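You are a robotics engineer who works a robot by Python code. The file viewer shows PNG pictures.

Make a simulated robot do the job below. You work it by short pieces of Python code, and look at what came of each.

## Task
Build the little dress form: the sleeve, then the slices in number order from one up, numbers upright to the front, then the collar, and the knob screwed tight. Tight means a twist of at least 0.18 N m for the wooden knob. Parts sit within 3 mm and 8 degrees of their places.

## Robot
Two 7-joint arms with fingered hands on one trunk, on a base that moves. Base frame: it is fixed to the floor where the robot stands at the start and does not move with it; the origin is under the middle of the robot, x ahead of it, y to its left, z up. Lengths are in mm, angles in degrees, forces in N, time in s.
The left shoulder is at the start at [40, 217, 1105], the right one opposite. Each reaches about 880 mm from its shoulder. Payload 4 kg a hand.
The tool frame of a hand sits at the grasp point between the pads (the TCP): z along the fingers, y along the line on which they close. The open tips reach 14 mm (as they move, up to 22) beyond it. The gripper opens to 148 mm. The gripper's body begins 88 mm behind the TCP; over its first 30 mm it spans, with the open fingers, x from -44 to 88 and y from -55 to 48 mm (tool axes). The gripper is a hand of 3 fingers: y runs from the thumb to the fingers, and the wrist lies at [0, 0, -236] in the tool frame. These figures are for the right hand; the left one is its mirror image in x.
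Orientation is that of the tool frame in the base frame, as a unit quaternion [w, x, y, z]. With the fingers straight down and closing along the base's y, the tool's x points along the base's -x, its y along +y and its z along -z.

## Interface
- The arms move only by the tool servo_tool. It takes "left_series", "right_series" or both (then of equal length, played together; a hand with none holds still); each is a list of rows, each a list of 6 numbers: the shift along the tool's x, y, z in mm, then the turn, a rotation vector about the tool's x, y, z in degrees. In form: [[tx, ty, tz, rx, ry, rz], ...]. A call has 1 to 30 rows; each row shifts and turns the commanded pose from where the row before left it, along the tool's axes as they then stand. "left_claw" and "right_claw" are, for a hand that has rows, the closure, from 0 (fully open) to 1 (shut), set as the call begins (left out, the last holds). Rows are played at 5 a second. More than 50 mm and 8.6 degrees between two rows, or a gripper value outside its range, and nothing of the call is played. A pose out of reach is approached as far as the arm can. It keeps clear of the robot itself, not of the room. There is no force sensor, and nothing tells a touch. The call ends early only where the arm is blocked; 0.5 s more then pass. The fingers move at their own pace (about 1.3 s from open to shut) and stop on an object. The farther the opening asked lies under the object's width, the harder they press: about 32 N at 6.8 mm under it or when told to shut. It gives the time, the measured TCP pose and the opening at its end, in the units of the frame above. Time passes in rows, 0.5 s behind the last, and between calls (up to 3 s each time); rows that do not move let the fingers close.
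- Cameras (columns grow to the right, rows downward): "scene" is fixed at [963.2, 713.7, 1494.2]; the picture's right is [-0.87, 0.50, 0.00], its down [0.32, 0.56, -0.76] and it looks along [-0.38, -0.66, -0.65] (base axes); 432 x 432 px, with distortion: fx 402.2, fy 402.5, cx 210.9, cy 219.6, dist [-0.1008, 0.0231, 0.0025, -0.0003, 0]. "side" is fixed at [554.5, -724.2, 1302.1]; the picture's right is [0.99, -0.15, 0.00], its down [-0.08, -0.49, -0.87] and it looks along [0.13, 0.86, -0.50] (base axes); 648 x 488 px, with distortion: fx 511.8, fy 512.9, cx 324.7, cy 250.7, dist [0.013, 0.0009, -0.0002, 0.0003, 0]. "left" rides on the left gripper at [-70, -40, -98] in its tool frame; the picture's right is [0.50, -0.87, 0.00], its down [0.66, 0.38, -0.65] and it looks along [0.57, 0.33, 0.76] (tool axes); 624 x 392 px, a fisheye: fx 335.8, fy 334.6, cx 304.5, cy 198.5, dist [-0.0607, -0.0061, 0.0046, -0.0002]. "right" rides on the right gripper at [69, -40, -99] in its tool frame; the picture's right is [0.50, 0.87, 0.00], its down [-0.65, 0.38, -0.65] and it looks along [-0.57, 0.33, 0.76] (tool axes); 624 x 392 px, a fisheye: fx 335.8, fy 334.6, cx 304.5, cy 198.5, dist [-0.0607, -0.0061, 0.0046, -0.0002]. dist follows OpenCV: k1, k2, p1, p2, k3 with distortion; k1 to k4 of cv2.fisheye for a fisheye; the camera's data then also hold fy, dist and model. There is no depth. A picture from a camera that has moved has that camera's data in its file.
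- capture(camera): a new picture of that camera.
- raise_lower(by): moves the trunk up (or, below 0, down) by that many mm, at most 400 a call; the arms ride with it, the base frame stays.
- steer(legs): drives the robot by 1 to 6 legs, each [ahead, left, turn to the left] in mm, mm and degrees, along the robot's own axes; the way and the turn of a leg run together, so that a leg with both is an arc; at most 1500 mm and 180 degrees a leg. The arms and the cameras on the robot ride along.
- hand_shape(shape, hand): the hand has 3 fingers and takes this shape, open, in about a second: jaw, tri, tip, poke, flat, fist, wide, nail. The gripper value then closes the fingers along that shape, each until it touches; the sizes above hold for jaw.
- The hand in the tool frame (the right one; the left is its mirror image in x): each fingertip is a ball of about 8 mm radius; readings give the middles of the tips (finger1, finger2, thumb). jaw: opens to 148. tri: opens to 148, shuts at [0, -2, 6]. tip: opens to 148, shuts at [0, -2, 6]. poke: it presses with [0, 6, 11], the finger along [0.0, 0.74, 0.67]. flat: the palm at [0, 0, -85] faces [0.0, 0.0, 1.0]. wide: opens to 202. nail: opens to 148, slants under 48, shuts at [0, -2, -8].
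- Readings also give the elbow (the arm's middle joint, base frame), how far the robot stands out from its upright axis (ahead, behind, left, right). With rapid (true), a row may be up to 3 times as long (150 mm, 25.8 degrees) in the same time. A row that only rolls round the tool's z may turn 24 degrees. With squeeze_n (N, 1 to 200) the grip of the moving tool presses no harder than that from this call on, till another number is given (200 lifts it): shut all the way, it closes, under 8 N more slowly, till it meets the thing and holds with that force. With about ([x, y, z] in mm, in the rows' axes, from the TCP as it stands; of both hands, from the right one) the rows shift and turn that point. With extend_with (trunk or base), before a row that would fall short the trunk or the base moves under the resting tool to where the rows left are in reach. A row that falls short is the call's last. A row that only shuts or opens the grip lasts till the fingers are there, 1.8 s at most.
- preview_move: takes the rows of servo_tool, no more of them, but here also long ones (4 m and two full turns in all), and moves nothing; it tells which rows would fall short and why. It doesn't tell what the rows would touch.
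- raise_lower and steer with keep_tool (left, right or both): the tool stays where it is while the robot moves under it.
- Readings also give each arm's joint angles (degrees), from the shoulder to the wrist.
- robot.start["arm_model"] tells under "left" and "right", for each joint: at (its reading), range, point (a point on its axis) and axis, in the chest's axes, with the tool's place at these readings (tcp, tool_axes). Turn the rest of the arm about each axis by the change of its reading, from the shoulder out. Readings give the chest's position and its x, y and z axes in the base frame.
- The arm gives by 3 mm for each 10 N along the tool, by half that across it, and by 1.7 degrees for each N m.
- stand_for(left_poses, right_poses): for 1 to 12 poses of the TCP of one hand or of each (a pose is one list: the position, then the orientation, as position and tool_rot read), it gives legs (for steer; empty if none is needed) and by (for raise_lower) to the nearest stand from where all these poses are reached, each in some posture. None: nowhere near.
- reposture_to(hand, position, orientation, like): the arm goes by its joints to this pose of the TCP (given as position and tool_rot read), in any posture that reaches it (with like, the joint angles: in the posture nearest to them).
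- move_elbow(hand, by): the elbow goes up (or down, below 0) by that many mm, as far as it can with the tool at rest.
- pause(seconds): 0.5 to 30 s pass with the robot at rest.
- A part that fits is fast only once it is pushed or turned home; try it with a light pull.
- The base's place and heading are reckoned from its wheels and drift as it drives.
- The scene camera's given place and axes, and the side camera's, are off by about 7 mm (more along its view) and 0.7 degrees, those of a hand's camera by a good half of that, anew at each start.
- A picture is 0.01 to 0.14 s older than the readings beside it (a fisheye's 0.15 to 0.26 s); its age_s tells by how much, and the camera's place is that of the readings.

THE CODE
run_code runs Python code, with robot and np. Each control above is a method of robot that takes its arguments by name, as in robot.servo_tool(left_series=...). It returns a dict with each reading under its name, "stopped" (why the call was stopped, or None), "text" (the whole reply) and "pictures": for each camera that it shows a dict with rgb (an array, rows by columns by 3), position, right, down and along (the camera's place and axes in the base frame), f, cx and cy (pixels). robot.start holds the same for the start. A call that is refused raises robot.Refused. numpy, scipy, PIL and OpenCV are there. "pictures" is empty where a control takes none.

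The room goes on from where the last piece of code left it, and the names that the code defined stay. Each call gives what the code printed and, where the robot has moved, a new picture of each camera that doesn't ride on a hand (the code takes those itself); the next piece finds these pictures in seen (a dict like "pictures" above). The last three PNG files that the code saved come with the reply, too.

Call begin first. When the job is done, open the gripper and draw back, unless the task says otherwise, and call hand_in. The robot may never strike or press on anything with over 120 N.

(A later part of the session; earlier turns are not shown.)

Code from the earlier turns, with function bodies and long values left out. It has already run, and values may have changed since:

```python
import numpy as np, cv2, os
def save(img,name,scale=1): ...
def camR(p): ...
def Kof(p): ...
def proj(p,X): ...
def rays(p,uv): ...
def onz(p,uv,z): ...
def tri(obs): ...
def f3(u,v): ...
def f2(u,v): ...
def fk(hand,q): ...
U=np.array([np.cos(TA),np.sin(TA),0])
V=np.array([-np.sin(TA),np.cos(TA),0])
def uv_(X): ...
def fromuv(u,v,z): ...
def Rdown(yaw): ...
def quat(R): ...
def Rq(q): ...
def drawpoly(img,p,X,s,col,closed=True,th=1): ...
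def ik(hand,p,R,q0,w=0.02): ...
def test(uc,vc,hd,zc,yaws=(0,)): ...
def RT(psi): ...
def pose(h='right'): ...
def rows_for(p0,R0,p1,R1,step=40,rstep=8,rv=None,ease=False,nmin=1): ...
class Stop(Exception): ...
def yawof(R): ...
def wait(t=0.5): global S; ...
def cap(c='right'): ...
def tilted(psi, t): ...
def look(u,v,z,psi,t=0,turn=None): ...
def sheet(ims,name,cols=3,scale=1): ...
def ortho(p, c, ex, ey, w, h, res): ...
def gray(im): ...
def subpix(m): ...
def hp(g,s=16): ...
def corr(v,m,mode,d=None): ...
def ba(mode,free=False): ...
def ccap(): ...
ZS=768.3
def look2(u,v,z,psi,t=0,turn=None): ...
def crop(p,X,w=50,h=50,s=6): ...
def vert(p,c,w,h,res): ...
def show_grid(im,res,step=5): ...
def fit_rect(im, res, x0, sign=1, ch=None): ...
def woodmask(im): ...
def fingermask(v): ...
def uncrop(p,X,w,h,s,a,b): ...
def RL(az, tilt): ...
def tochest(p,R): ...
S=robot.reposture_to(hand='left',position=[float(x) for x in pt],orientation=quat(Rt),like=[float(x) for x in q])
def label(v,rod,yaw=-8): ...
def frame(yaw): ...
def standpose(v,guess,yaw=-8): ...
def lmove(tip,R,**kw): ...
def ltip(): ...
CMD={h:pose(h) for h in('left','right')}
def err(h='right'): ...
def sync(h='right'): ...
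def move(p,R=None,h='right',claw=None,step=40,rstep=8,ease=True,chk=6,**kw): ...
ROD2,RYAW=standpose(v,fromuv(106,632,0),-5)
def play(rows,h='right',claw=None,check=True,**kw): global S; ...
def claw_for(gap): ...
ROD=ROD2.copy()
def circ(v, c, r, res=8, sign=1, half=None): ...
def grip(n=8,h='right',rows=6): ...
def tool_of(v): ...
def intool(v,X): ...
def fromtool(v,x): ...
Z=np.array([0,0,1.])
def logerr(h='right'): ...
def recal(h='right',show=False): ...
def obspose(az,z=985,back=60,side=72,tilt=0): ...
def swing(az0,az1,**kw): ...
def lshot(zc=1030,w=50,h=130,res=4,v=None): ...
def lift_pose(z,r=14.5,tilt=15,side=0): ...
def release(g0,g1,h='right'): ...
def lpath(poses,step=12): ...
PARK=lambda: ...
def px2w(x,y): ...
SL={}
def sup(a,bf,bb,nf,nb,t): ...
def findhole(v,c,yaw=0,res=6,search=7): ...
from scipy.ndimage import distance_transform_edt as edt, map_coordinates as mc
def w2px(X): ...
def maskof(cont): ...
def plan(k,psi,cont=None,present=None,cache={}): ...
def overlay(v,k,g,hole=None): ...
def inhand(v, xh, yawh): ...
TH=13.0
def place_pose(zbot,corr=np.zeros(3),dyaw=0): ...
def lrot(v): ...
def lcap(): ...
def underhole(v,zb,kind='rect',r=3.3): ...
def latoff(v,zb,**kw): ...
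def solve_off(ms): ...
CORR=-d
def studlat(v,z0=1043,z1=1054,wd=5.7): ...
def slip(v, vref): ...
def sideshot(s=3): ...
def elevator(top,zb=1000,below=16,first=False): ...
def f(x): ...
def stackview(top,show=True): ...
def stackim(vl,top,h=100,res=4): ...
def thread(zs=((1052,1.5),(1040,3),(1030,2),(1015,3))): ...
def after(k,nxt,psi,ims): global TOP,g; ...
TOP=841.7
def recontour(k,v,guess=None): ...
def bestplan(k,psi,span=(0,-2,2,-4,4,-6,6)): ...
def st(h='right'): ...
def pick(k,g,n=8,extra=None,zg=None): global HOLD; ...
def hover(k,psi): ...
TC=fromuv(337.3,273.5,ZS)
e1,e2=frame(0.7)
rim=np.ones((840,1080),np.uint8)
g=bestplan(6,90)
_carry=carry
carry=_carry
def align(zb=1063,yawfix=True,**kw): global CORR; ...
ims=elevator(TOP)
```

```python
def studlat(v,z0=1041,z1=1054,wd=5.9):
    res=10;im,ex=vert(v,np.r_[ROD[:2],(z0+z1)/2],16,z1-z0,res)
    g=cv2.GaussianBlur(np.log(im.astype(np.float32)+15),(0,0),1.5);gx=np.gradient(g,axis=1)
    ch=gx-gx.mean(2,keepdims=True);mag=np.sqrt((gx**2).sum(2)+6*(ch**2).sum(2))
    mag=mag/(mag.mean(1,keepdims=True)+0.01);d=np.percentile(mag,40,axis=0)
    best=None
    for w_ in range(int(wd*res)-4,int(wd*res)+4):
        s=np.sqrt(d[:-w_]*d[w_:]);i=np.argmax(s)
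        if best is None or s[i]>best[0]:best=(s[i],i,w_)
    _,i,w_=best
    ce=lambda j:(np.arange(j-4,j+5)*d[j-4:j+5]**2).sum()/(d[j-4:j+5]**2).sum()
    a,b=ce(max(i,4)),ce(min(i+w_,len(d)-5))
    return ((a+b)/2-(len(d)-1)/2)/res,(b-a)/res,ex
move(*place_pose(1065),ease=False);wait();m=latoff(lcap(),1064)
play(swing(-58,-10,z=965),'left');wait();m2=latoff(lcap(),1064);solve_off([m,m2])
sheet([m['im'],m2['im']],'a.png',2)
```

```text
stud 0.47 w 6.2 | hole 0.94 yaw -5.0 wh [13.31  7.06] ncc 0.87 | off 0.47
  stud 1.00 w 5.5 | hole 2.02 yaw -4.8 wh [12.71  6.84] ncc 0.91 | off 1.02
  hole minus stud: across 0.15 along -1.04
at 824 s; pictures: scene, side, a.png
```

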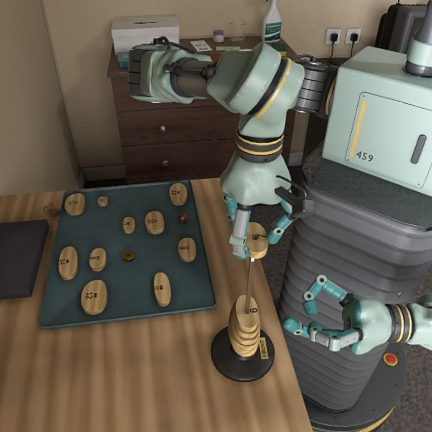

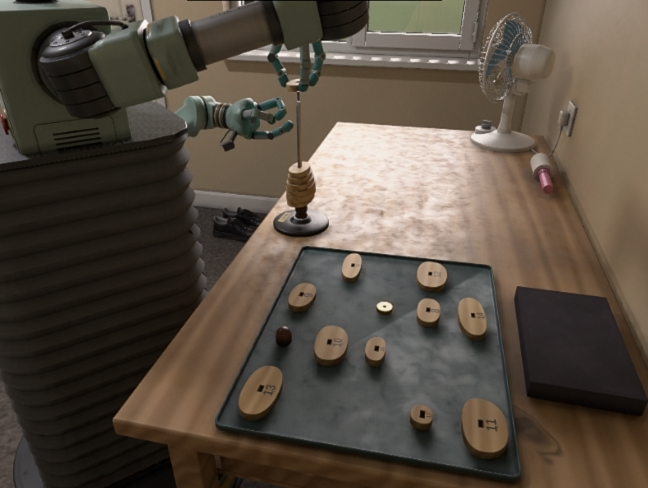

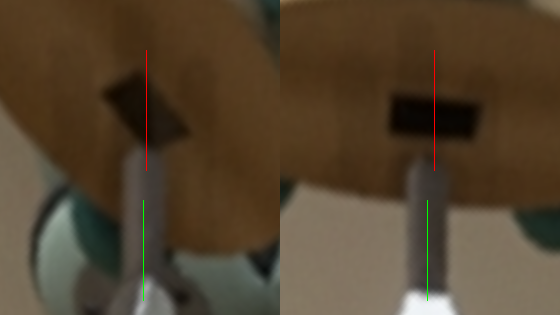

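```python
ms=align(1065);thread();ims=elevator(TOP);after(7,8,90,ims)
```

```text
stud 0.80 w 5.5 | hole 1.80 yaw -6.6 wh [12.71  6.7 ] ncc 0.91 | off 1.00
  stud -0.54 w 6.2 | hole -0.13 yaw -4.9 wh [13.24  7.1 ] ncc 0.86 | off 0.41
  hole minus stud: across 0.22 along -1.04
  stud -0.34 w 6.2 | hole -0.42 yaw -4.3 wh [13.51  7.09] ncc 0.86 | off -0.08
  stud 0.23 w 5.5 | hole 0.28 yaw -3.4 wh [12.77  6.84] ncc 0.90 | off 0.05
  hole minus stud: across 0.14 along -0.07
  z 1052 slip [-0.  0.  1.] err [-0.1 -0.4 -0.2]
  z 1040 slip [-0.01  0.    1.  ] err [-0.3 -1.1  0.4]
  z 1030 slip [0.01 0.02 1.  ] err [1.2 0.2 0.3]
  z 1015 slip [0.02 0.01 0.99] err [-1.5  0.7  0.5]
left t 845.9 uvz [ 82. 638.] 982.9  err [-0.5 -0.1  1.2] gap 0.2 q [ 14   6 -33 135  42 -67  16] elbow z 805
left t 855.7 uvz [ 82. 639.] 916.2  err [0.2 0.  2. ] gap 0.2 q [ 12   8 -35 131  42 -70  17] elbow z 804
refit 8 yaw -1.6 hole yaw -1.2 [34.69 20.71 18.79  2.35  2.33] med res 0.07
 hole shift [ 0.9 -1.4]
right t 872.8 uvz [408. 334.] 820.2 yaw 89.8 err [ 0.7 -0.4  0.2] gap 132.0 q [  60   70  -66   84 -131  102   26] elbow z 1088
plan psi 88.4 r 33.5 extra 6.0 own 4.6 oth 5.0 [30.67 34.84  1.55]
expected top 906.9499999999998
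at 873 s; pictures: scene, side, a.png
```

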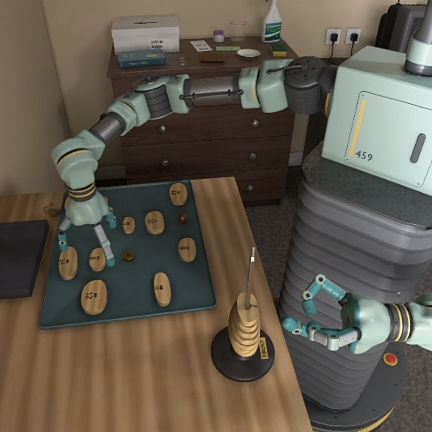

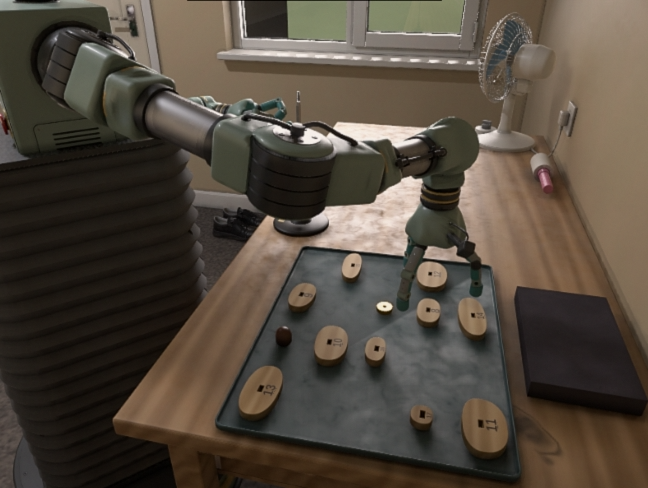

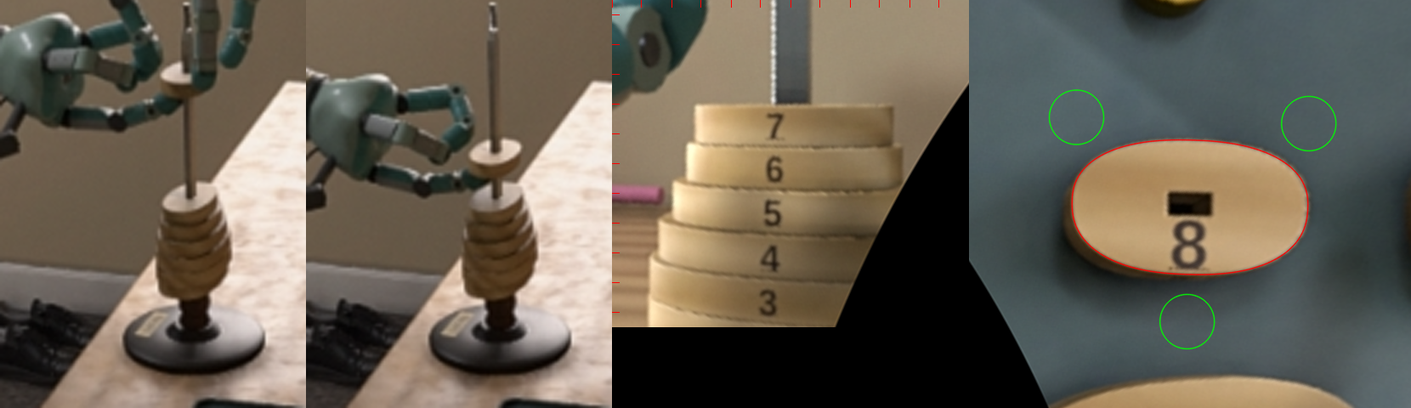

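```python
vs=pick(8,g);carry(1065);ms=align(1065);thread();ims=elevator(TOP);after(8,9,90,ims)
```

```text
right t 878.6 uvz [406. 333.] 770.9 yaw 88.5 err [-1.8  0.3  0.9] gap 59.9 q [  54   68  -65   80 -130   94   29] elbow z 1065
 tips [[32.8, 19.2, 5.8], [-33.7, 19.5, 4.8], [0.3, -38.1, 6.3]]
grip 46.6 [[26.3, 15.2, 5.9], [-25.3, 13.0, 4.6], [0.0, -32.1, 6.1]]
 before [ 0.17 -5.16  3.82] [13.22  7.01] gripped [-2.08 -5.83  3.84] -93.2 [13.26  7.19] lifted [-2.15 -5.83  3.84] -93.4 [13.27  7.17] gap 46.0
right t 898.1 uvz [108. 638.] 1083.4 yaw -92.1 err [-0.7 -0.7  1.6] gap 45.9 q [ 107   26  -83  100 -118  127 -102] elbow z 1255
  stud -0.34 w 5.6 | hole -0.78 yaw -3.3 wh [12.25  6.51] ncc 0.91 | off -0.44
  stud -1.00 w 6.1 | hole -1.42 yaw -6.1 wh [13.13  6.85] ncc 0.89 | off -0.42
  hole minus stud: across 0.22 along 0.42
  stud 0.80 w 5.5 | hole 0.48 yaw -4.7 wh [12.27  6.3 ] ncc 0.91 | off -0.32
  hole minus stud: across 0.31 along 0.29
  z 1052 slip [-0.  0.  1.] err [0.4 0.3 1. ]
  z 1040 slip [-0.    0.01  1.  ] err [0.4 0.3 0.4]
  z 1030 slip [0.03 0.01 1.  ] err [-1.2  0.1  1.5]
  z 1015 slip [ 0.06 -0.1   0.99] err [-0.5  0.   0.1]
left t 919.6 uvz [ 82. 639.] 981.8  err [-0.1  0.1  0.1] gap 0.2 q [ 14   6 -33 135  42 -66  15] elbow z 802
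left t 928.5 uvz [ 81. 639.] 929.6  err [-0.9  0.   2.3] gap 0.2 q [ 14   7 -35 132  43 -73  19] elbow z 804
refit 9 yaw -3.7 hole yaw -4.5 [37.84 23.83 20.71  2.35  2.35] med res 0.06
 hole shift [ 0.2 -0.1]
right t 946.4 uvz [181. 332.] 820.4 yaw 88.5 err [0.6 1.1 0.3] gap 133.3 q [  46   80  -64  136 -138  100   71] elbow z 1105
plan psi 86.3 r 36.4 extra 6.5 own 5.0 oth 5.0 [32.9  29.39  1.27]
expected top 919.9999999999998
at 946 s; pictures: scene, side, a.png
```

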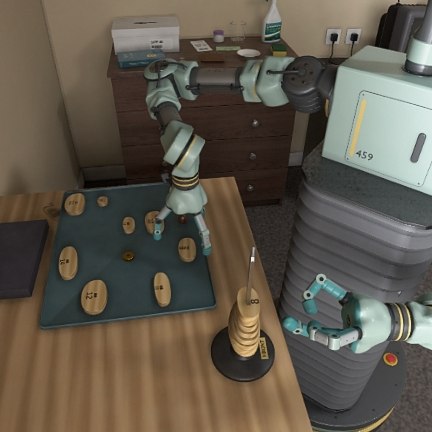

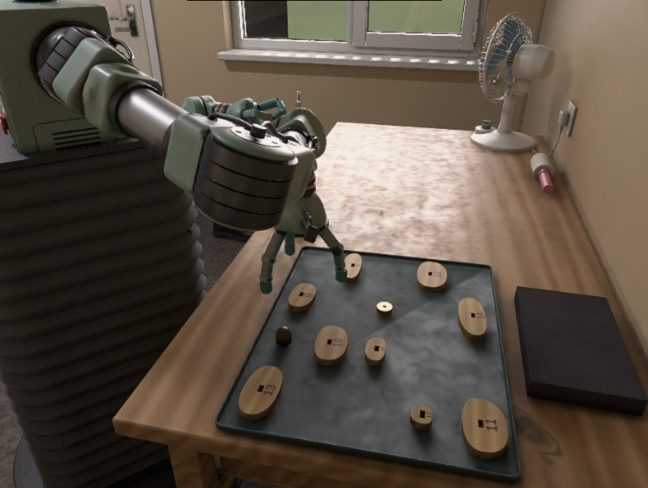

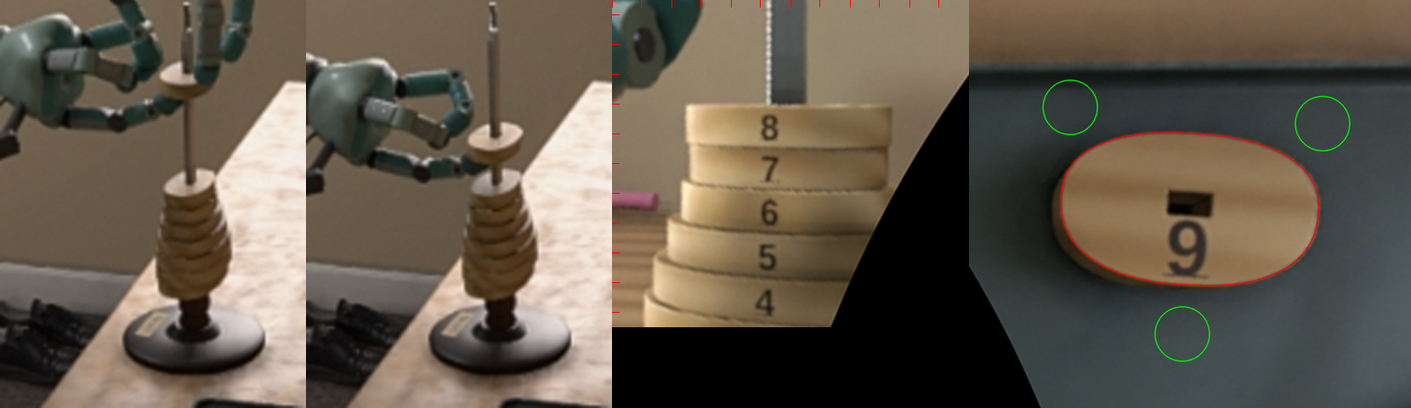

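```python
vs=pick(9,g);carry(1065);ms=align(1065);thread();ims=elevator(TOP);after(9,10,90,ims)
```

```text
right t 952.4 uvz [180. 332.] 769.9 yaw 86.5 err [ 0.1  0.2 -0.1] gap 67.4 q [  39   78  -66  132 -143   93   76] elbow z 1081
 tips [[35.2, 20.2, 6.4], [-36.3, 19.5, 5.6], [0.3, -41.0, 5.4]]
grip 51.9 [[25.9, 14.7, 4.7], [-25.1, 13.9, 5.4], [-0.3, -36.7, 5.9]]
 before [ 1.93 -4.79  1.7 ] [13.02  7.15] gripped [-0.93 -7.91  1.92] -93.3 [13.19  7.3 ] lifted [-0.94 -8.17  1.92] -93.2 [13.1   7.29] gap 51.9
right t 971.6 uvz [110. 636.] 1080.0 yaw -92.4 err [-0.9 -0.8  0.1] gap 51.9 q [ 106   27  -82  100 -119  128 -102] elbow z 1253
  stud 0.35 w 5.6 | hole 0.07 yaw -5.6 wh [12.02  6.19] ncc 0.90 | off -0.28
  stud 0.54 w 6.2 | hole 0.14 yaw -3.5 wh [13.3   6.76] ncc 0.90 | off -0.40
  hole minus stud: across 0.31 along 0.25
  stud 0.86 w 6.2 | hole 0.02 yaw -3.1 wh [12.98  6.64] ncc 0.90 | off -0.83
  stud 0.66 w 6.2 | hole 0.92 yaw -3.3 wh [13.49  6.73] ncc 0.89 | off 0.26
  stud 0.70 w 5.5 | hole 0.85 yaw -5.0 wh [12.34  6.27] ncc 0.91 | off 0.15
  hole minus stud: across -0.23 along -0.12
  z 1052 slip [-0.    0.01  1.  ] err [ 0.1 -0.4  1.5]
  z 1040 slip [-0.01  0.02  1.  ] err [-0.1 -1.   0.8]
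  z 1030 slip [0.   0.02 1.  ] err [0.  0.4 1.2]
  z 1015 slip [ 0.03 -0.06  0.99] err [-0.6 -0.3  0.9]
left t 995.5 uvz [ 81. 638.] 982.3  err [-1.1 -0.1  0.6] gap 0.2 q [ 14   6 -33 135  42 -67  16] elbow z 806
left t 1005.1 uvz [ 82. 638.] 941.8  err [-0.2 -0.   1.5] gap 0.2 q [ 15   7 -35 134  44 -77  22] elbow z 808
refit 10 yaw 3.5 hole yaw 3.7 [41.98 28.86 22.87  2.35  2.38] med res 0.06
 hole shift [ 0.3 -0. ]
right t 1022.2 uvz [259. 213.] 822.3 yaw 93.9 err [0.4 0.8 2. ] gap 132.5 q [  74   99  -95  122 -124   84   41] elbow z 1154
plan psi 93.5 r 40.7 extra 5.0 own 3.7 oth 3.9 [34.25 33.79  3.73]
expected top 933.0499999999997
at 1022 s; pictures: scene, side, a.png
```

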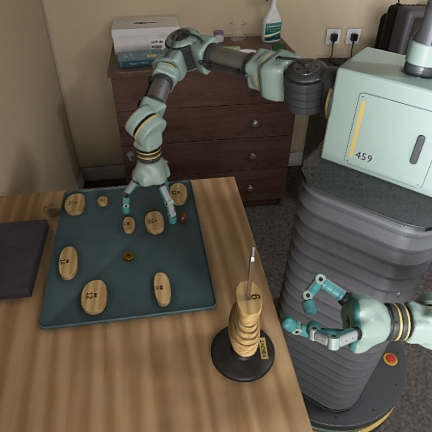

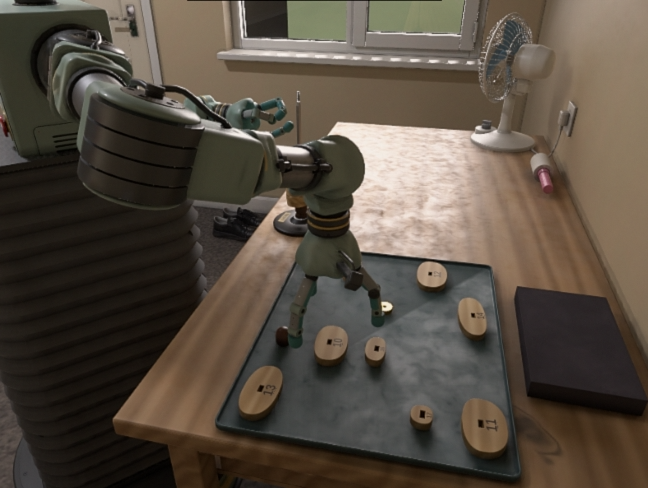

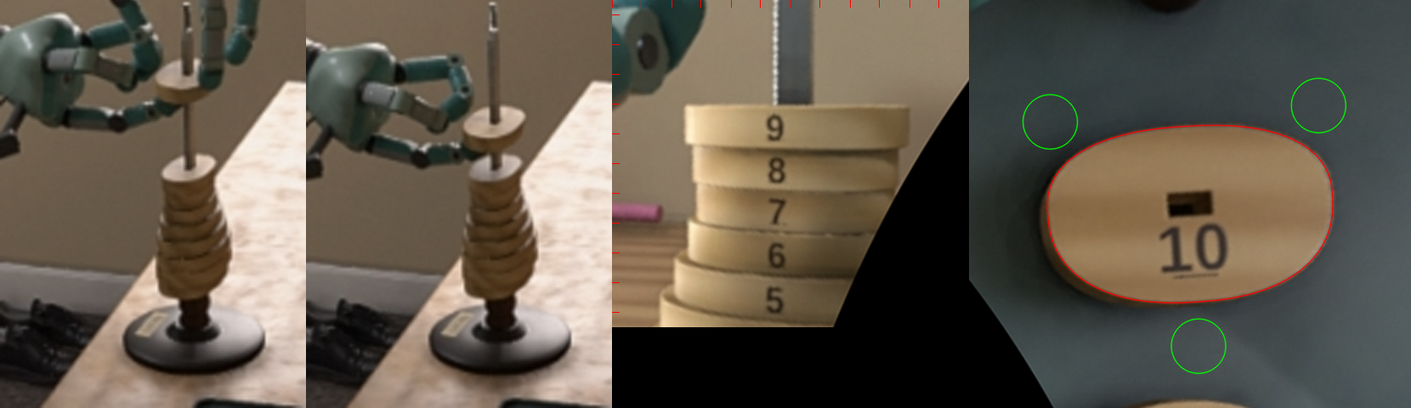

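```python
vs=pick(10,g);carry(1065);ms=align(1065);thread();ims=elevator(TOP);after(10,11,90,ims)
```

```text
right t 1027.7 uvz [257. 213.] 770.9 yaw 93.6 err [-0.5  0.9  0.9] gap 74.8 q [  69   96 -101  118 -125   73   48] elbow z 1149
 tips [[39.1, 22.6, 6.5], [-38.6, 23.7, 5.8], [-0.4, -45.5, 6.6]]
grip 60.2 [[28.7, 17.9, 6.1], [-30.4, 17.7, 4.3], [0.5, -41.4, 5.9]]
 before [ 1.98 -4.28  3.39] [13.02  6.93] gripped [-1.59 -6.75  3.18] -93.5 [13.12  7.07] lifted [-1.62 -6.78  3.18] -92.9 [13.12  7.11] gap 60.2
right t 1046.6 uvz [110. 638.] 1082.0 yaw -92.4 err [ 0.2 -0.1  0.8] gap 60.4 q [ 106   26  -81  100 -120  130 -103] elbow z 1249
  stud 0.86 w 5.6 | hole 1.52 yaw -4.9 wh [12.39  6.5 ] ncc 0.91 | off 0.66
  stud -0.06 w 6.2 | hole -0.17 yaw -4.7 wh [13.39  6.96] ncc 0.87 | off -0.11
  hole minus stud: across 0.65 along -0.74
  stud 0.34 w 6.2 | hole -0.64 yaw -4.6 wh [13.    6.92] ncc 0.90 | off -0.98
  stud 0.15 w 6.2 | hole 0.25 yaw -5.8 wh [13.3   6.96] ncc 0.88 | off 0.10
  stud 0.32 w 5.5 | hole -0.17 yaw -6.2 wh [12.42  6.43] ncc 0.91 | off -0.49
  hole minus stud: across -0.51 along 0.55
  z 1052 slip [-0.   -0.06  1.  ] err [-2.3  1.1  1.7]
  z 1040 slip [ 0.03 -0.12  1.  ] err [-0.8  0.6  0.8]
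  z 1030 slip [ 0.1  -0.17  0.99] err [-0.2  0.6  0.2]
  z 1015 slip [ 0.12 -0.2   0.99] err [0.4 0.8 1. ]
left t 1069.5 uvz [ 81. 639.] 982.6  err [-1.6  0.2  0.9] gap 0.2 q [ 14   7 -34 135  42 -65  17] elbow z 806
left t 1078.2 uvz [ 82. 638.] 954.3  err [ 0.  -0.4  0.9] gap 0.2 q [ 18   7 -35 135  46 -80  26] elbow z 810
refit 11 yaw 1.6 hole yaw 1.3 [44.72 33.58 23.76  2.37  2.34] med res 0.07
 hole shift [ 0.2 -1. ]
right t 1095.2 uvz [488.  96.] 820.8 yaw 95.4 err [-0.9 -0.5  0.7] gap 133.8 q [  70   79  -85   46 -110   92  -21] elbow z 1119
plan psi 91.6 r 44.0 extra 2.5 own 1.6 oth -7.4 [30.32 31.63  1.1 ]
expected top 946.0999999999997
at 1095 s; pictures: scene, side, a.png
```

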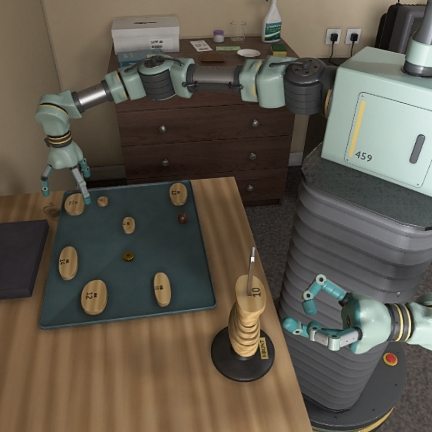

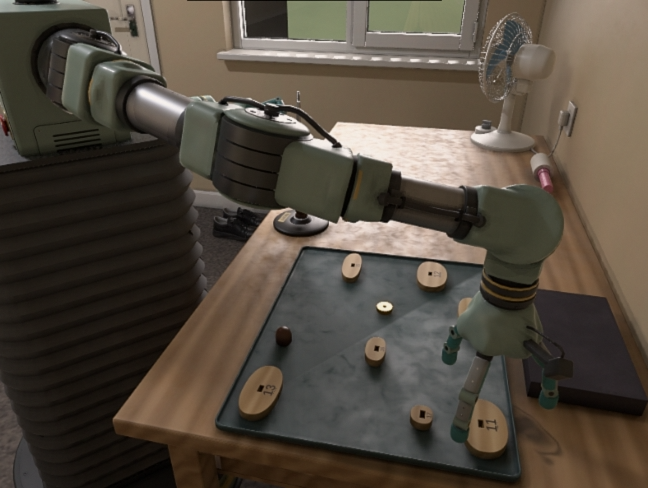

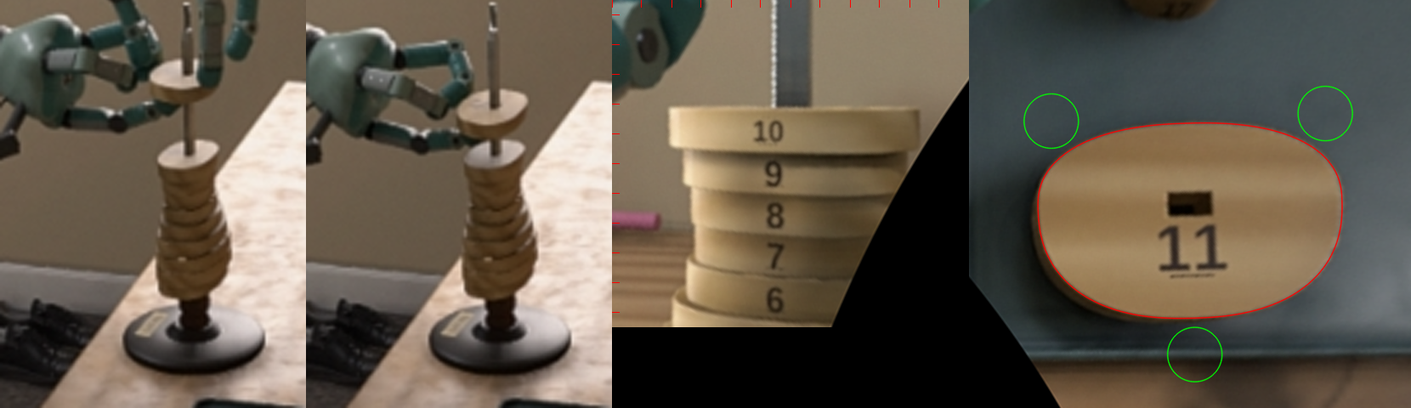

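```python
def nudge(k,psi,dist,r=62,z=776.8,gap0=4):
    R=RT(psi);t=R@np.array([0,-1.,0]);c=SL[k]['cont'];proj_=(c-SL[k]['hole'])@t
    ctr=c.mean(0);lat=(c-ctr)-np.outer((c-ctr)@t,t);i=np.argmin(np.linalg.norm(lat,axis=1)+1e3*(((c-ctr)@t)<0));P0=c[i]+t*(8.5+gap0)-t*r
    move(np.r_[P0[:2],800],R,claw=claw_for(2*(r-8)),step=10);play([[0]*6]*3);logerr();recal()
    move(np.r_[P0[:2],z],R,step=3);st();print(S['right_fingertips'])
    move(np.r_[(P0-t*(gap0+dist))[:2],z],R,step=2.5,ease=False);st()
    move(np.r_[(P0-t*(gap0+dist-4))[:2],z+3],R,step=3,ease=False);move(np.r_[(P0-t*(gap0+dist-4))[:2],820],R,step=12,claw=0.1)
    SL[k]['hole']=SL[k]['hole']-t*dist;SL[k]['cont']=SL[k]['cont']-t*dist
nudge(11,91.6,17)
g,v=hover(11,90);save(overlay(v,11,g),'a.png')
```

```text
right t 1100.2 uvz [474.  94.] 777.3 yaw 91.7 err [-0.6  0.   0.5] gap 107.3 q [  61   80  -85   49 -102   82  -12] elbow z 1108
[[54.0, 31.1, 6.5], [-54.7, 30.8, 5.8], [-0.3, -61.8, 6.2]]
right t 1102.5 uvz [454.  92.] 778.6 yaw 91.8 err [ 0.7 -0.7  1.8] gap 107.8 q [  60   84  -85   59 -102   79   -6] elbow z 1118
refit 11 yaw 3.4 hole yaw 2.9 [44.86 33.67 23.82  2.36  2.36] med res 0.07
 hole shift [2.8 0.9]
right t 1108.6 uvz [470.  93.] 821.3 yaw 91.7 err [-0.9 -0.2  1.2] gap 132.2 q [  64   83  -79   55 -110   90  -12] elbow z 1122
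plan psi 93.4 r 44.1 extra 4.0 own 3.0 oth 3.4 [33.67 27.58  5.15]
at 1109 s; pictures: scene, side, a.png
```

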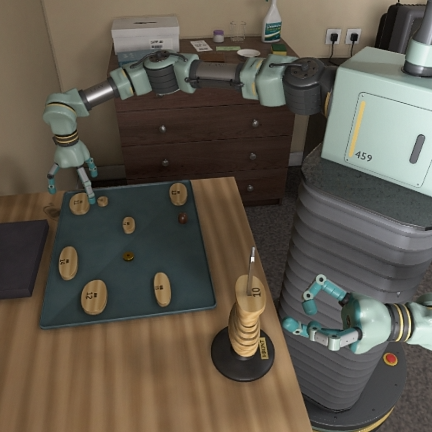

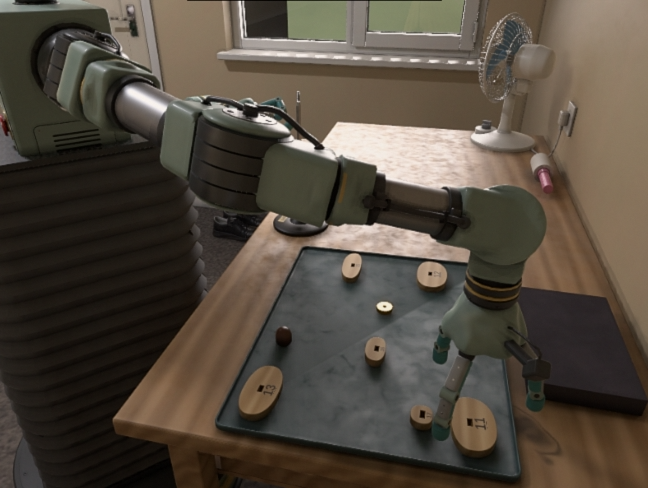

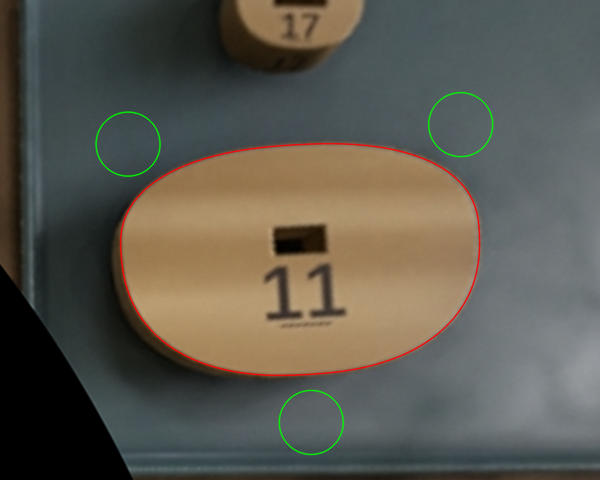

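```python
def direct(top,gapz=1.5):
    zb=max(top+gapz,981.5-HOLD['x'][2]-TH);ims=[]
    lmove(*obspose(-10,z=965,back=90));vref=ccap()
    zc=(CMD['right'][0][2]-HOLD['x'][2]-TH)
    for z in ([zb+12] if zc>zb+14 else [])+[zb]:
        move(*place_pose(z,CORR),step=3 if z>zb else 2,ease=False);wait();v=ccap();sl=slip(v,vref);print('  z %.1f'%z,'slip',sl,'err',np.round(err()[0],1))
        if np.hypot(*sl[:2])>1.5: sheet([v['rgb'],lcap()['rgb']],'a.png',2);raise Stop('slip')
    ims.append(sideshot());ims.append(sideshot())
    g=S['right_finger_gap'];release(g,g+14)
    ims.append(sideshot())
    p0,R0=CMD['right'];move(p0+Z*15,R0,step=5);move(np.r_[p0[:2],1100],R0,step=20);logerr()
    return ims
vs=pick(11,g);carry(1065);ms=align(1065);thread();ims=direct(TOP);after(11,12,90,ims)
```

```text
right t 1114.1 uvz [474.  95.] 770.0 yaw 93.1 err [0.1 0.3 0. ] gap 80.0 q [  59   78  -83   48 -102   81  -15] elbow z 1101
 tips [[40.8, 24.0, 6.2], [-40.9, 23.7, 5.8], [-1.0, -48.2, 5.7]]
grip 67.1 [[33.0, 19.8, 5.4], [-32.9, 19.3, 6.3], [-0.2, -44.5, 6.2]]
 before [ 3.01 -3.6   2.28] [13.    6.97] gripped [ 4.33 -5.01  2.31] -86.2 [13.31  7.06] lifted [ 4.45 -5.44  2.31] -85.8 [13.38  7.08] gap 67.3
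right t 1132.5 uvz [108. 629.] 1080.3 yaw -99.5 err [ 0.4 -1.8 -0. ] gap 67.3 q [ 107   27  -83  101 -117  127  -94] elbow z 1254
  stud 0.30 w 5.7 | hole 0.73 yaw -6.2 wh [12.49  6.61] ncc 0.90 | off 0.43
  stud -0.29 w 6.1 | hole -0.17 yaw -5.8 wh [12.93  7.  ] ncc 0.89 | off 0.12
  hole minus stud: across 0.17 along -0.46
  stud 0.94 w 6.0 | hole 1.37 yaw -6.7 wh [12.89  6.75] ncc 0.90 | off 0.43
  hole minus stud: across 0.17 along -0.45
  z 1052 slip [-0.  0.  1.] err [-0.1  0.5  1.1]
  z 1040 slip [-0.    0.02  1.  ] err [-1.2  0.3  0.4]
  z 1030 slip [-0.02  0.04  0.99] err [-0.9 -0.1  1. ]
  z 1015 slip [-0.03 -0.05  0.99] err [-0.7  0.7  0.8]
  z 978.2 slip [-0.12  0.17  0.99] err [-0.3 -0.1  1.6]
  z 966.2 slip [-0.13  0.17  0.99] err [ 0.5 -0.3  0.1]
refit 12 yaw -0.6 hole yaw -0.3 [45.7  31.65 24.8   2.34  2.35] med res 0.06
 hole shift [ 0.2 -0.9]
right t 1172.1 uvz [407. 453.] 820.9 yaw 90.3 err [-0.9 -0.9  0.8] gap 134.0 q [  64   53  -63   74 -143  112   26] elbow z 1061
plan psi 89.4 r 43.7 extra 8.5 own 7.0 oth 13.8 [30.03 30.    0.44]
expected top 959.1499999999996
at 1172 s; pictures: scene, side, a.png
```

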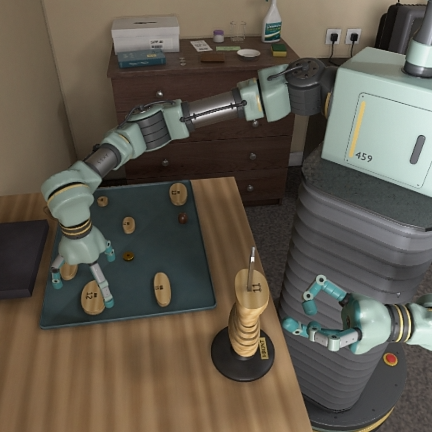

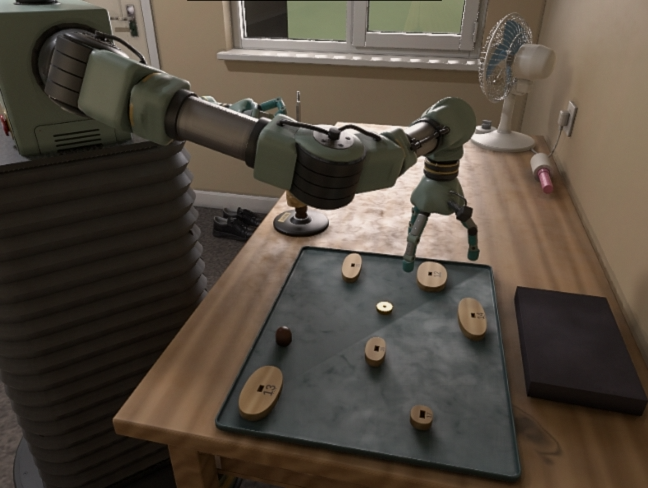

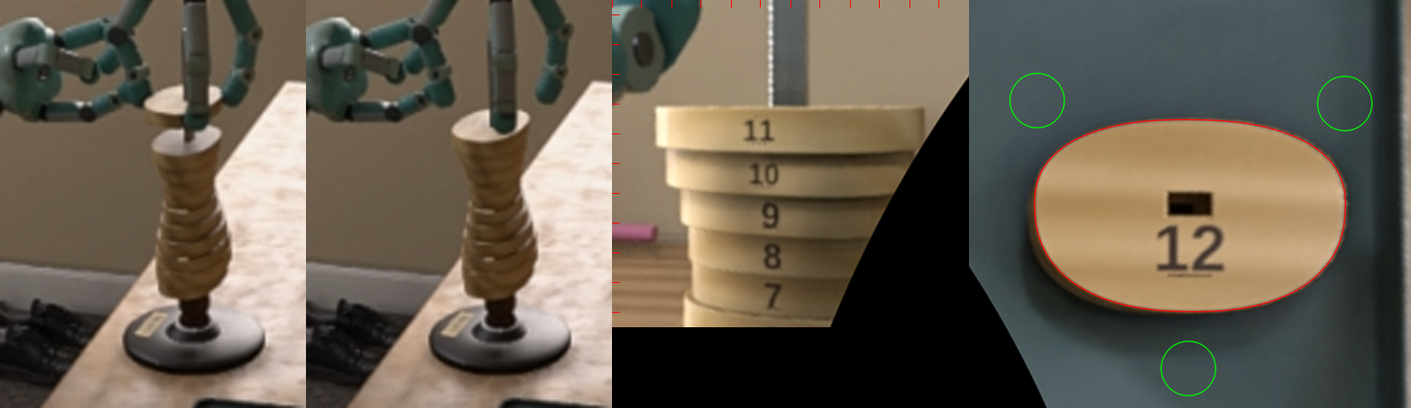

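```python
OZ=965
def stackview(top):
    lmove(*obspose(-18,z=min(top+20,1030),back=80,side=15,tilt=4));wait();return lcap()
def after(k,nxt,psi,ims):
    global TOP,g
    TOP+=13.05
    H=480;pad=lambda m:cv2.copyMakeBorder(m[:H],0,max(0,H-m.shape[0]),0,0,cv2.BORDER_CONSTANT)
    out=[m for m in ims[1:3]]
    if nxt:
        g,v=hover(nxt,psi);ov=overlay(v,nxt,g)[:,40:560]
    else:
        move(fromuv(270,450,1100),RT(200));logerr()
    vl=stackview(TOP);st('left');out.append(stackim(vl,TOP-20,110,3.5));lmove(*obspose(-10,z=OZ))
    if nxt:out.append(ov)
    save(np.hstack([pad(m) for m in out]),'a.png',0.85);print('expected top',TOP)
vs=pick(12,g);carry(1065);ms=align(1065);thread();ims=direct(TOP);after(12,13,90,ims)
```

```text
right t 1177.6 uvz [407. 453.] 770.0 yaw 89.7 err [0.4 0.3 0. ] gap 80.7 q [  59   51  -61   70 -143  105   27] elbow z 1036
 tips [[42.0, 23.7, 6.1], [-41.1, 24.4, 6.1], [-0.3, -47.5, 6.0]]
grip 66.7 [[32.9, 20.3, 5.0], [-33.3, 19.7, 4.6], [-0.7, -43.2, 6.0]]
 before [ 1.22 -4.16  2.65] [12.98  6.95] gripped [ 0.66 -5.79  2.71] -90.0 [13.21  7.04] lifted [ 0.65 -5.92  2.71] -89.8 [13.19  7.04] gap 66.7
right t 1196.0 uvz [109. 636.] 1081.1 yaw -95.5 err [0.3 0.7 0.4] gap 66.8 q [ 106   27  -82  100 -119  128  -98] elbow z 1254
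  stud -0.67 w 5.8 | hole -1.37 yaw -5.7 wh [11.94  6.34] ncc 0.91 | off -0.70
  stud 0.76 w 6.2 | hole -0.09 yaw -4.4 wh [13.3   6.83] ncc 0.90 | off -0.85
  hole minus stud: across 0.60 along 0.63
  stud 0.95 w 6.2 | hole 0.62 yaw -4.7 wh [13.32  6.91] ncc 0.88 | off -0.33
  stud 0.86 w 6.2 | hole 0.62 yaw -6.0 wh [13.35  7.02] ncc 0.87 | off -0.25
  stud -0.85 w 5.7 | hole -0.26 yaw -4.6 wh [12.45  6.37] ncc 0.91 | off 0.59
  hole minus stud: across 0.79 along -0.70
  z 1052 slip [-0.   -0.01  1.  ] err [1.  1.2 2.2]
  z 1040 slip [-0.04 -0.03  1.  ] err [-1.2  0.1  1.4]
  z 1030 slip [-0.03 -0.01  1.  ] err [0.9 0.1 0.9]
  z 1015 slip [ 0.02 -0.07  0.99] err [0.7 1.5 1. ]
  z 977.8 slip [0.02 0.08 1.  ] err [0.6 0.9 0.5]
  z 965.8 slip [0.02 0.07 1.  ] err [0.4 0.2 0.8]
refit 13 yaw -2.5 hole yaw -2.1 [47.63 26.72 24.69  2.34  2.32] med res 0.06
 hole shift [ -0.6 -10.1]
right t 1234.3 uvz [180.  92.] 819.5 yaw 86.5 err [-0.8 -0.1 -0.3] gap 132.8 q [  96  126 -112  130 -133   95   26] elbow z 1118
plan psi 89.5 r 41.2 extra 5.0 own 3.4 oth 3.5 [29.5  38.45  7.68]
left t 1236.3 uvz [ 27. 676.] 990.6  err [ 1.6 -1.4  0.8] gap 0.2 q [ 20  27 -29 134  71 -52   4] elbow z 846
expected top 972.1999999999996
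at 1238 s; pictures: scene, side, a.png
```

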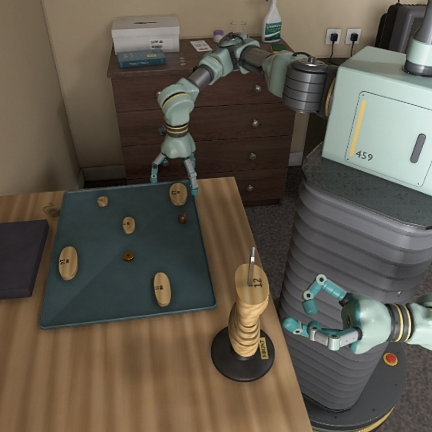

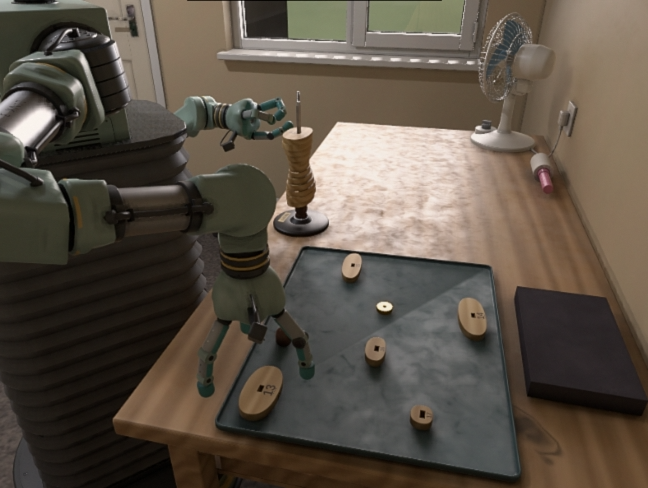

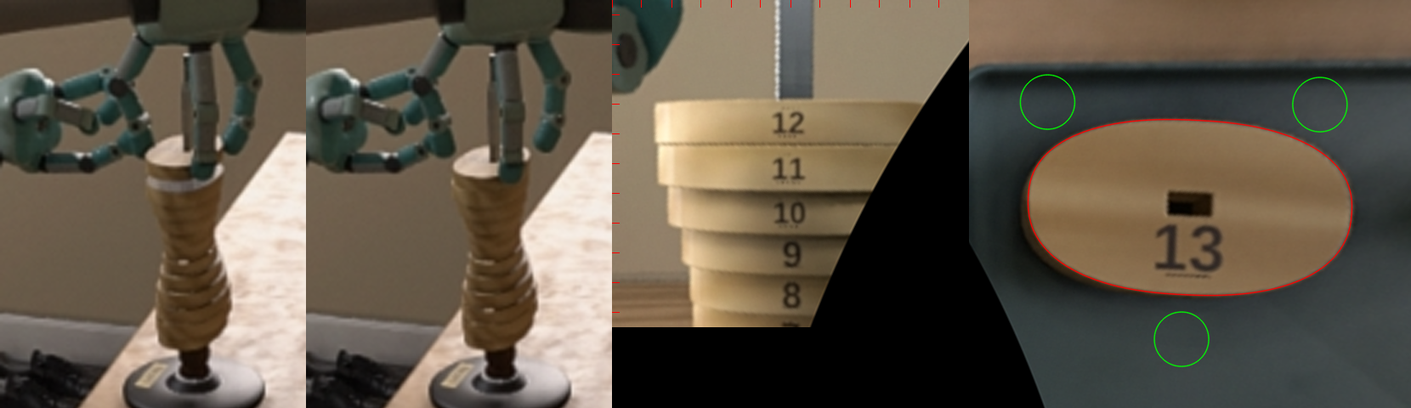

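```python
vs=pick(13,g);carry(1065);ms=align(1065);thread();ims=direct(TOP,2);after(13,14,90,ims)
```

```text
right t 1243.6 uvz [179.  88.] 770.5 yaw 89.3 err [-1.5 -0.6  0.5] gap 76.5 q [ 100  125 -125  126 -136   86   26] elbow z 1098
 tips [[39.8, 23.3, 4.7], [-39.9, 22.3, 5.6], [0.4, -47.5, 6.0]]
grip 60.9 [[30.0, 17.9, 5.1], [-28.6, 18.3, 4.5], [-0.4, -40.9, 5.9]]
 before [-0.35 -6.89  2.77] [13.07  6.91] gripped [-2.4  -9.11  2.49] -93.8 [13.18  7.01] lifted [-2.48 -9.79  2.49] -93.9 [13.17  7.07] gap 61.8
right t 1261.9 uvz [113. 641.] 1079.9 yaw -91.8 err [ 0.2  2.5 -0.6] gap 62.0 q [ 107   26  -83   99 -119  128 -103] elbow z 1250
  stud 0.30 w 5.9 | hole -0.35 yaw -4.1 wh [12.54  6.33] ncc 0.91 | off -0.64
  stud -1.15 w 6.2 | hole -1.85 yaw -3.8 wh [13.29  7.08] ncc 0.83 | off -0.71
  hole minus stud: across 0.45 along 0.59
  stud -0.85 w 6.2 | hole -0.81 yaw -7.7 wh [13.3   6.96] ncc 0.85 | off 0.04
  stud 0.28 w 6.0 | hole 0.48 yaw -6.6 wh [12.28  6.43] ncc 0.91 | off 0.19
  hole minus stud: across 0.09 along -0.21
  z 1052 slip [0.05 0.08 0.99] err [-1.1 -0.9  0.1]
  z 1040 slip [0.07 0.09 0.99] err [0.6 0.5 0.4]
  z 1030 slip [-0.01  0.01  0.99] err [0.3 0.2 0.1]
  z 1015 slip [-0.13  0.34  0.97] err [1.7 1.1 1.1]
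  z 986.2 slip [-0.11 -0.06  0.99] err [ 0.2 -0.7 -0.9]
  z 974.2 slip [-0.18 -0.17  1.  ] err [-0.   0.5 -0.6]
refit 14 yaw 4.5 hole yaw 4.4 [52.71 20.84 23.77  2.35  2.35] med res 0.05
 hole shift [11.9  3.7]
right t 1299.1 uvz [479. 334.] 820.7 yaw 94.9 err [-0.1  0.1  0.5] gap 132.7 q [  68   62  -70   59 -131  103    4] elbow z 1088
plan psi 90.5 r 38.1 extra 3.5 own 2.0 oth 2.1 [47.97 44.07  1.14]
left t 1301.1 uvz [ 26. 676.] 1002.8  err [ 0.3 -1.4 -0.1] gap 0.2 q [ 21  27 -28 135  71 -53   7] elbow z 852
expected top 985.2499999999995
at 1303 s; pictures: scene, side, a.png
```

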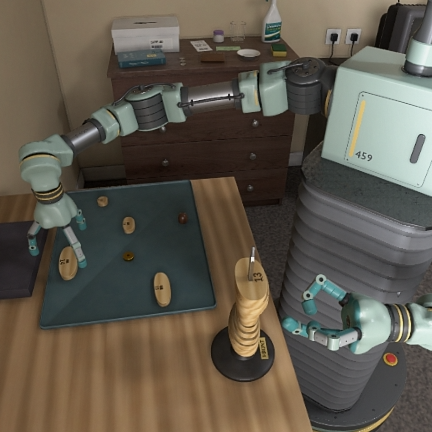

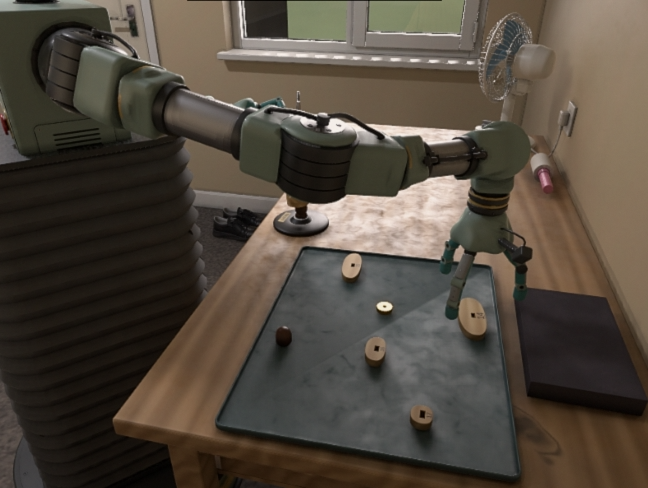

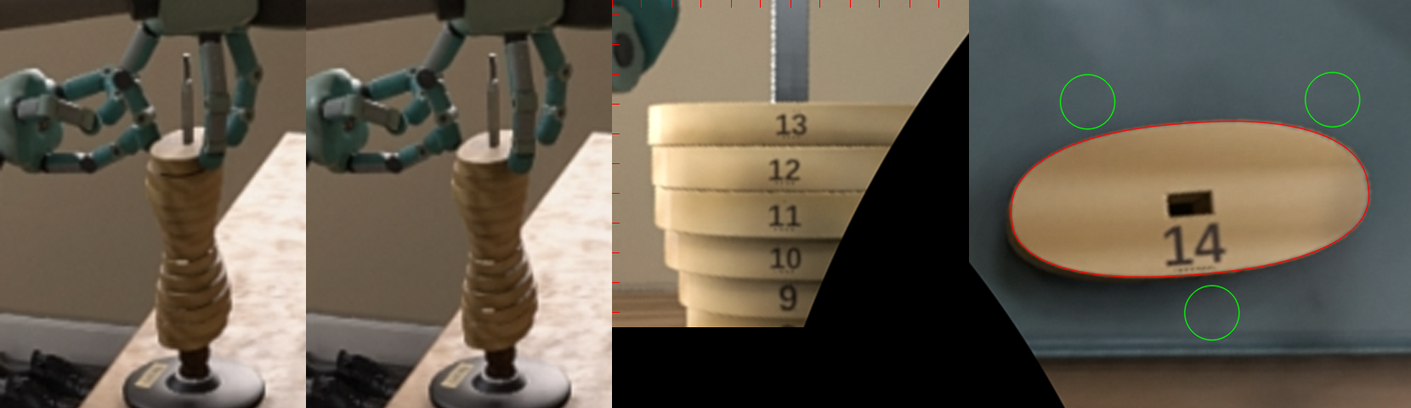

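```python
g=bestplan(14,90,span=(0,))
vs=pick(14,g,n=7);wait(3);v=ccap();print(slip(v,vs[2]),S['right_fingertips'])
sheet([w['rgb'][40:330,90:530] for w in (vs[0],vs[1],v)],'a.png',3,1.0)
```

```text
plan psi 94.5 r 38.4 extra 3.5 own 2.0 oth 1.7 [38.   46.33  0.2 ]
right t 1308.4 uvz [479. 333.] 769.8 yaw 94.5 err [ 0.5 -0.5 -0.2] gap 67.7 q [  62   58  -68   54 -129   96    5] elbow z 1064
 tips [[36.7, 20.6, 5.7], [-36.6, 21.8, 6.3], [-0.7, -42.1, 5.5]]
grip 53.6 [[26.0, 16.2, 4.6], [-27.2, 15.2, 4.6], [0.5, -37.1, 5.8]]
 before [ 0.49 -9.87  1.99] [13.15  6.89] gripped [  0.56 -10.75   2.11] -89.9 [13.32  6.98] lifted [  0.58 -10.8    2.11] -89.9 [13.31  7.04] gap 54.3
[-0.    0.01  1.  ] [[26.6, 15.8, 5.0], [-27.2, 15.2, 4.6], [0.5, -37.1, 5.8]]
at 1318 s; pictures: scene, side, a.png
```

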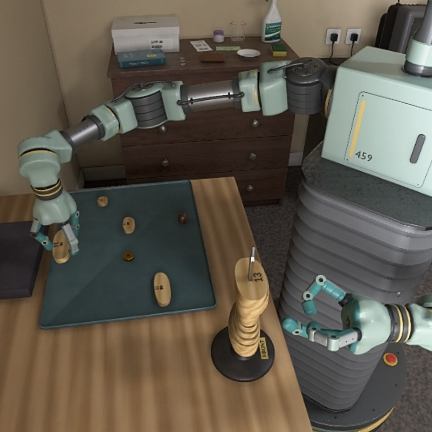

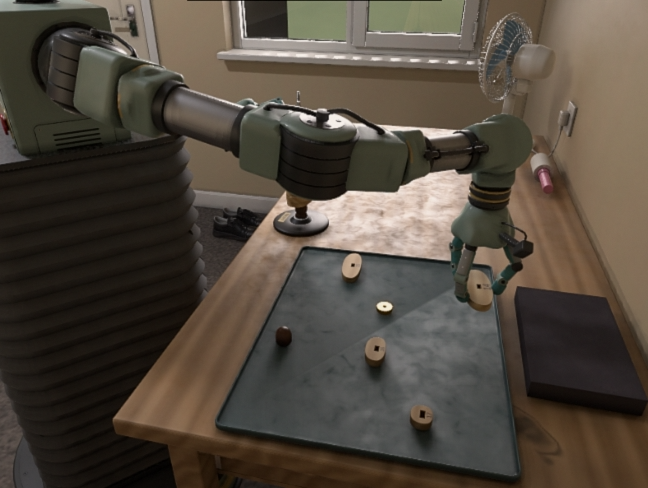

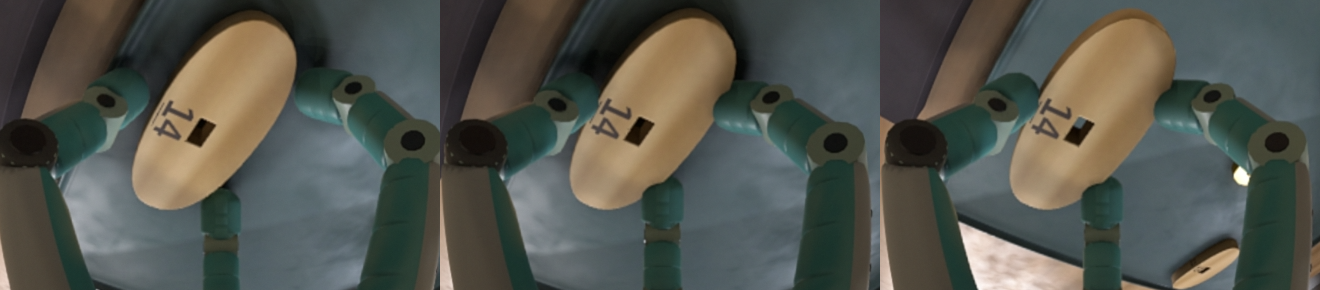

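```python
carry(1065);ms=align(1065);thread();ims=direct(TOP,2);after(14,15,90,ims);g=bestplan(15,90,span=(0,))
```

```text
right t 1328.9 uvz [113. 636.] 1079.6 yaw -95.5 err [-0.6  0.7 -0.5] gap 54.6 q [ 107   27  -83  100 -118  128  -99] elbow z 1249
  stud 0.51 w 6.0 | hole 0.42 yaw -5.8 wh [12.07  6.74] ncc 0.90 | off -0.08
  stud 1.62 w 6.1 | hole 0.40 yaw -5.8 wh [12.99  7.07] ncc 0.88 | off -1.22
  hole minus stud: across 1.57 along -0.12
  stud 1.40 w 6.1 | hole 1.84 yaw -5.0 wh [13.08  7.26] ncc 0.85 | off 0.45
  stud 1.53 w 6.2 | hole 1.86 yaw -3.7 wh [13.08  7.33] ncc 0.86 | off 0.33
  stud 1.36 w 6.0 | hole 1.77 yaw -4.6 wh [13.13  7.2 ] ncc 0.86 | off 0.41
  stud 0.61 w 5.5 | hole 0.51 yaw -4.9 wh [11.88  6.74] ncc 0.90 | off -0.10
  hole minus stud: across -0.62 along 0.17
  z 1052 slip [0. 0. 1.] err [1.  0.5 1.5]
  z 1040 slip [0.   0.01 1.  ] err [0.1 1.3 1.3]
  z 1030 slip [-0.   -0.03  0.99] err [-1.3 -0.3  0.9]
  z 1015 slip [-0.11 -0.03  0.98] err [0.1 0.9 1. ]
  z 999.2 slip [0.16 0.09 0.99] err [ 0.2 -0.3  0.7]
  z 987.2 slip [0.16 0.08 0.99] err [-0.6  0.6  1.9]
refit 15 yaw 2.5 hole yaw 2.5 [46.99 16.02 20.82  2.33  2.32] med res 0.07
 hole shift [ 1.4 10.1]
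right t 1367.0 uvz [249. 453.] 822.0 yaw 93.4 err [-1.3  0.9  1.8] gap 132.9 q [  52   58  -57  113 -149  120   49] elbow z 1034
plan psi 92.5 r 33.4 extra 8.5 own 5.7 oth 22.9 [41.71 44.8   2.52]
left t 1369.8 uvz [ 27. 678.] 1016.8  err [1.1 0.6 0.9] gap 0.2 q [ 24  28 -29 136  70 -55  11] elbow z 858
expected top 998.2999999999995
plan psi 92.5 r 33.4 extra 8.5 own 5.7 oth 22.9 [41.71 44.8   2.52]
at 1371 s; pictures: scene, side, a.png
```

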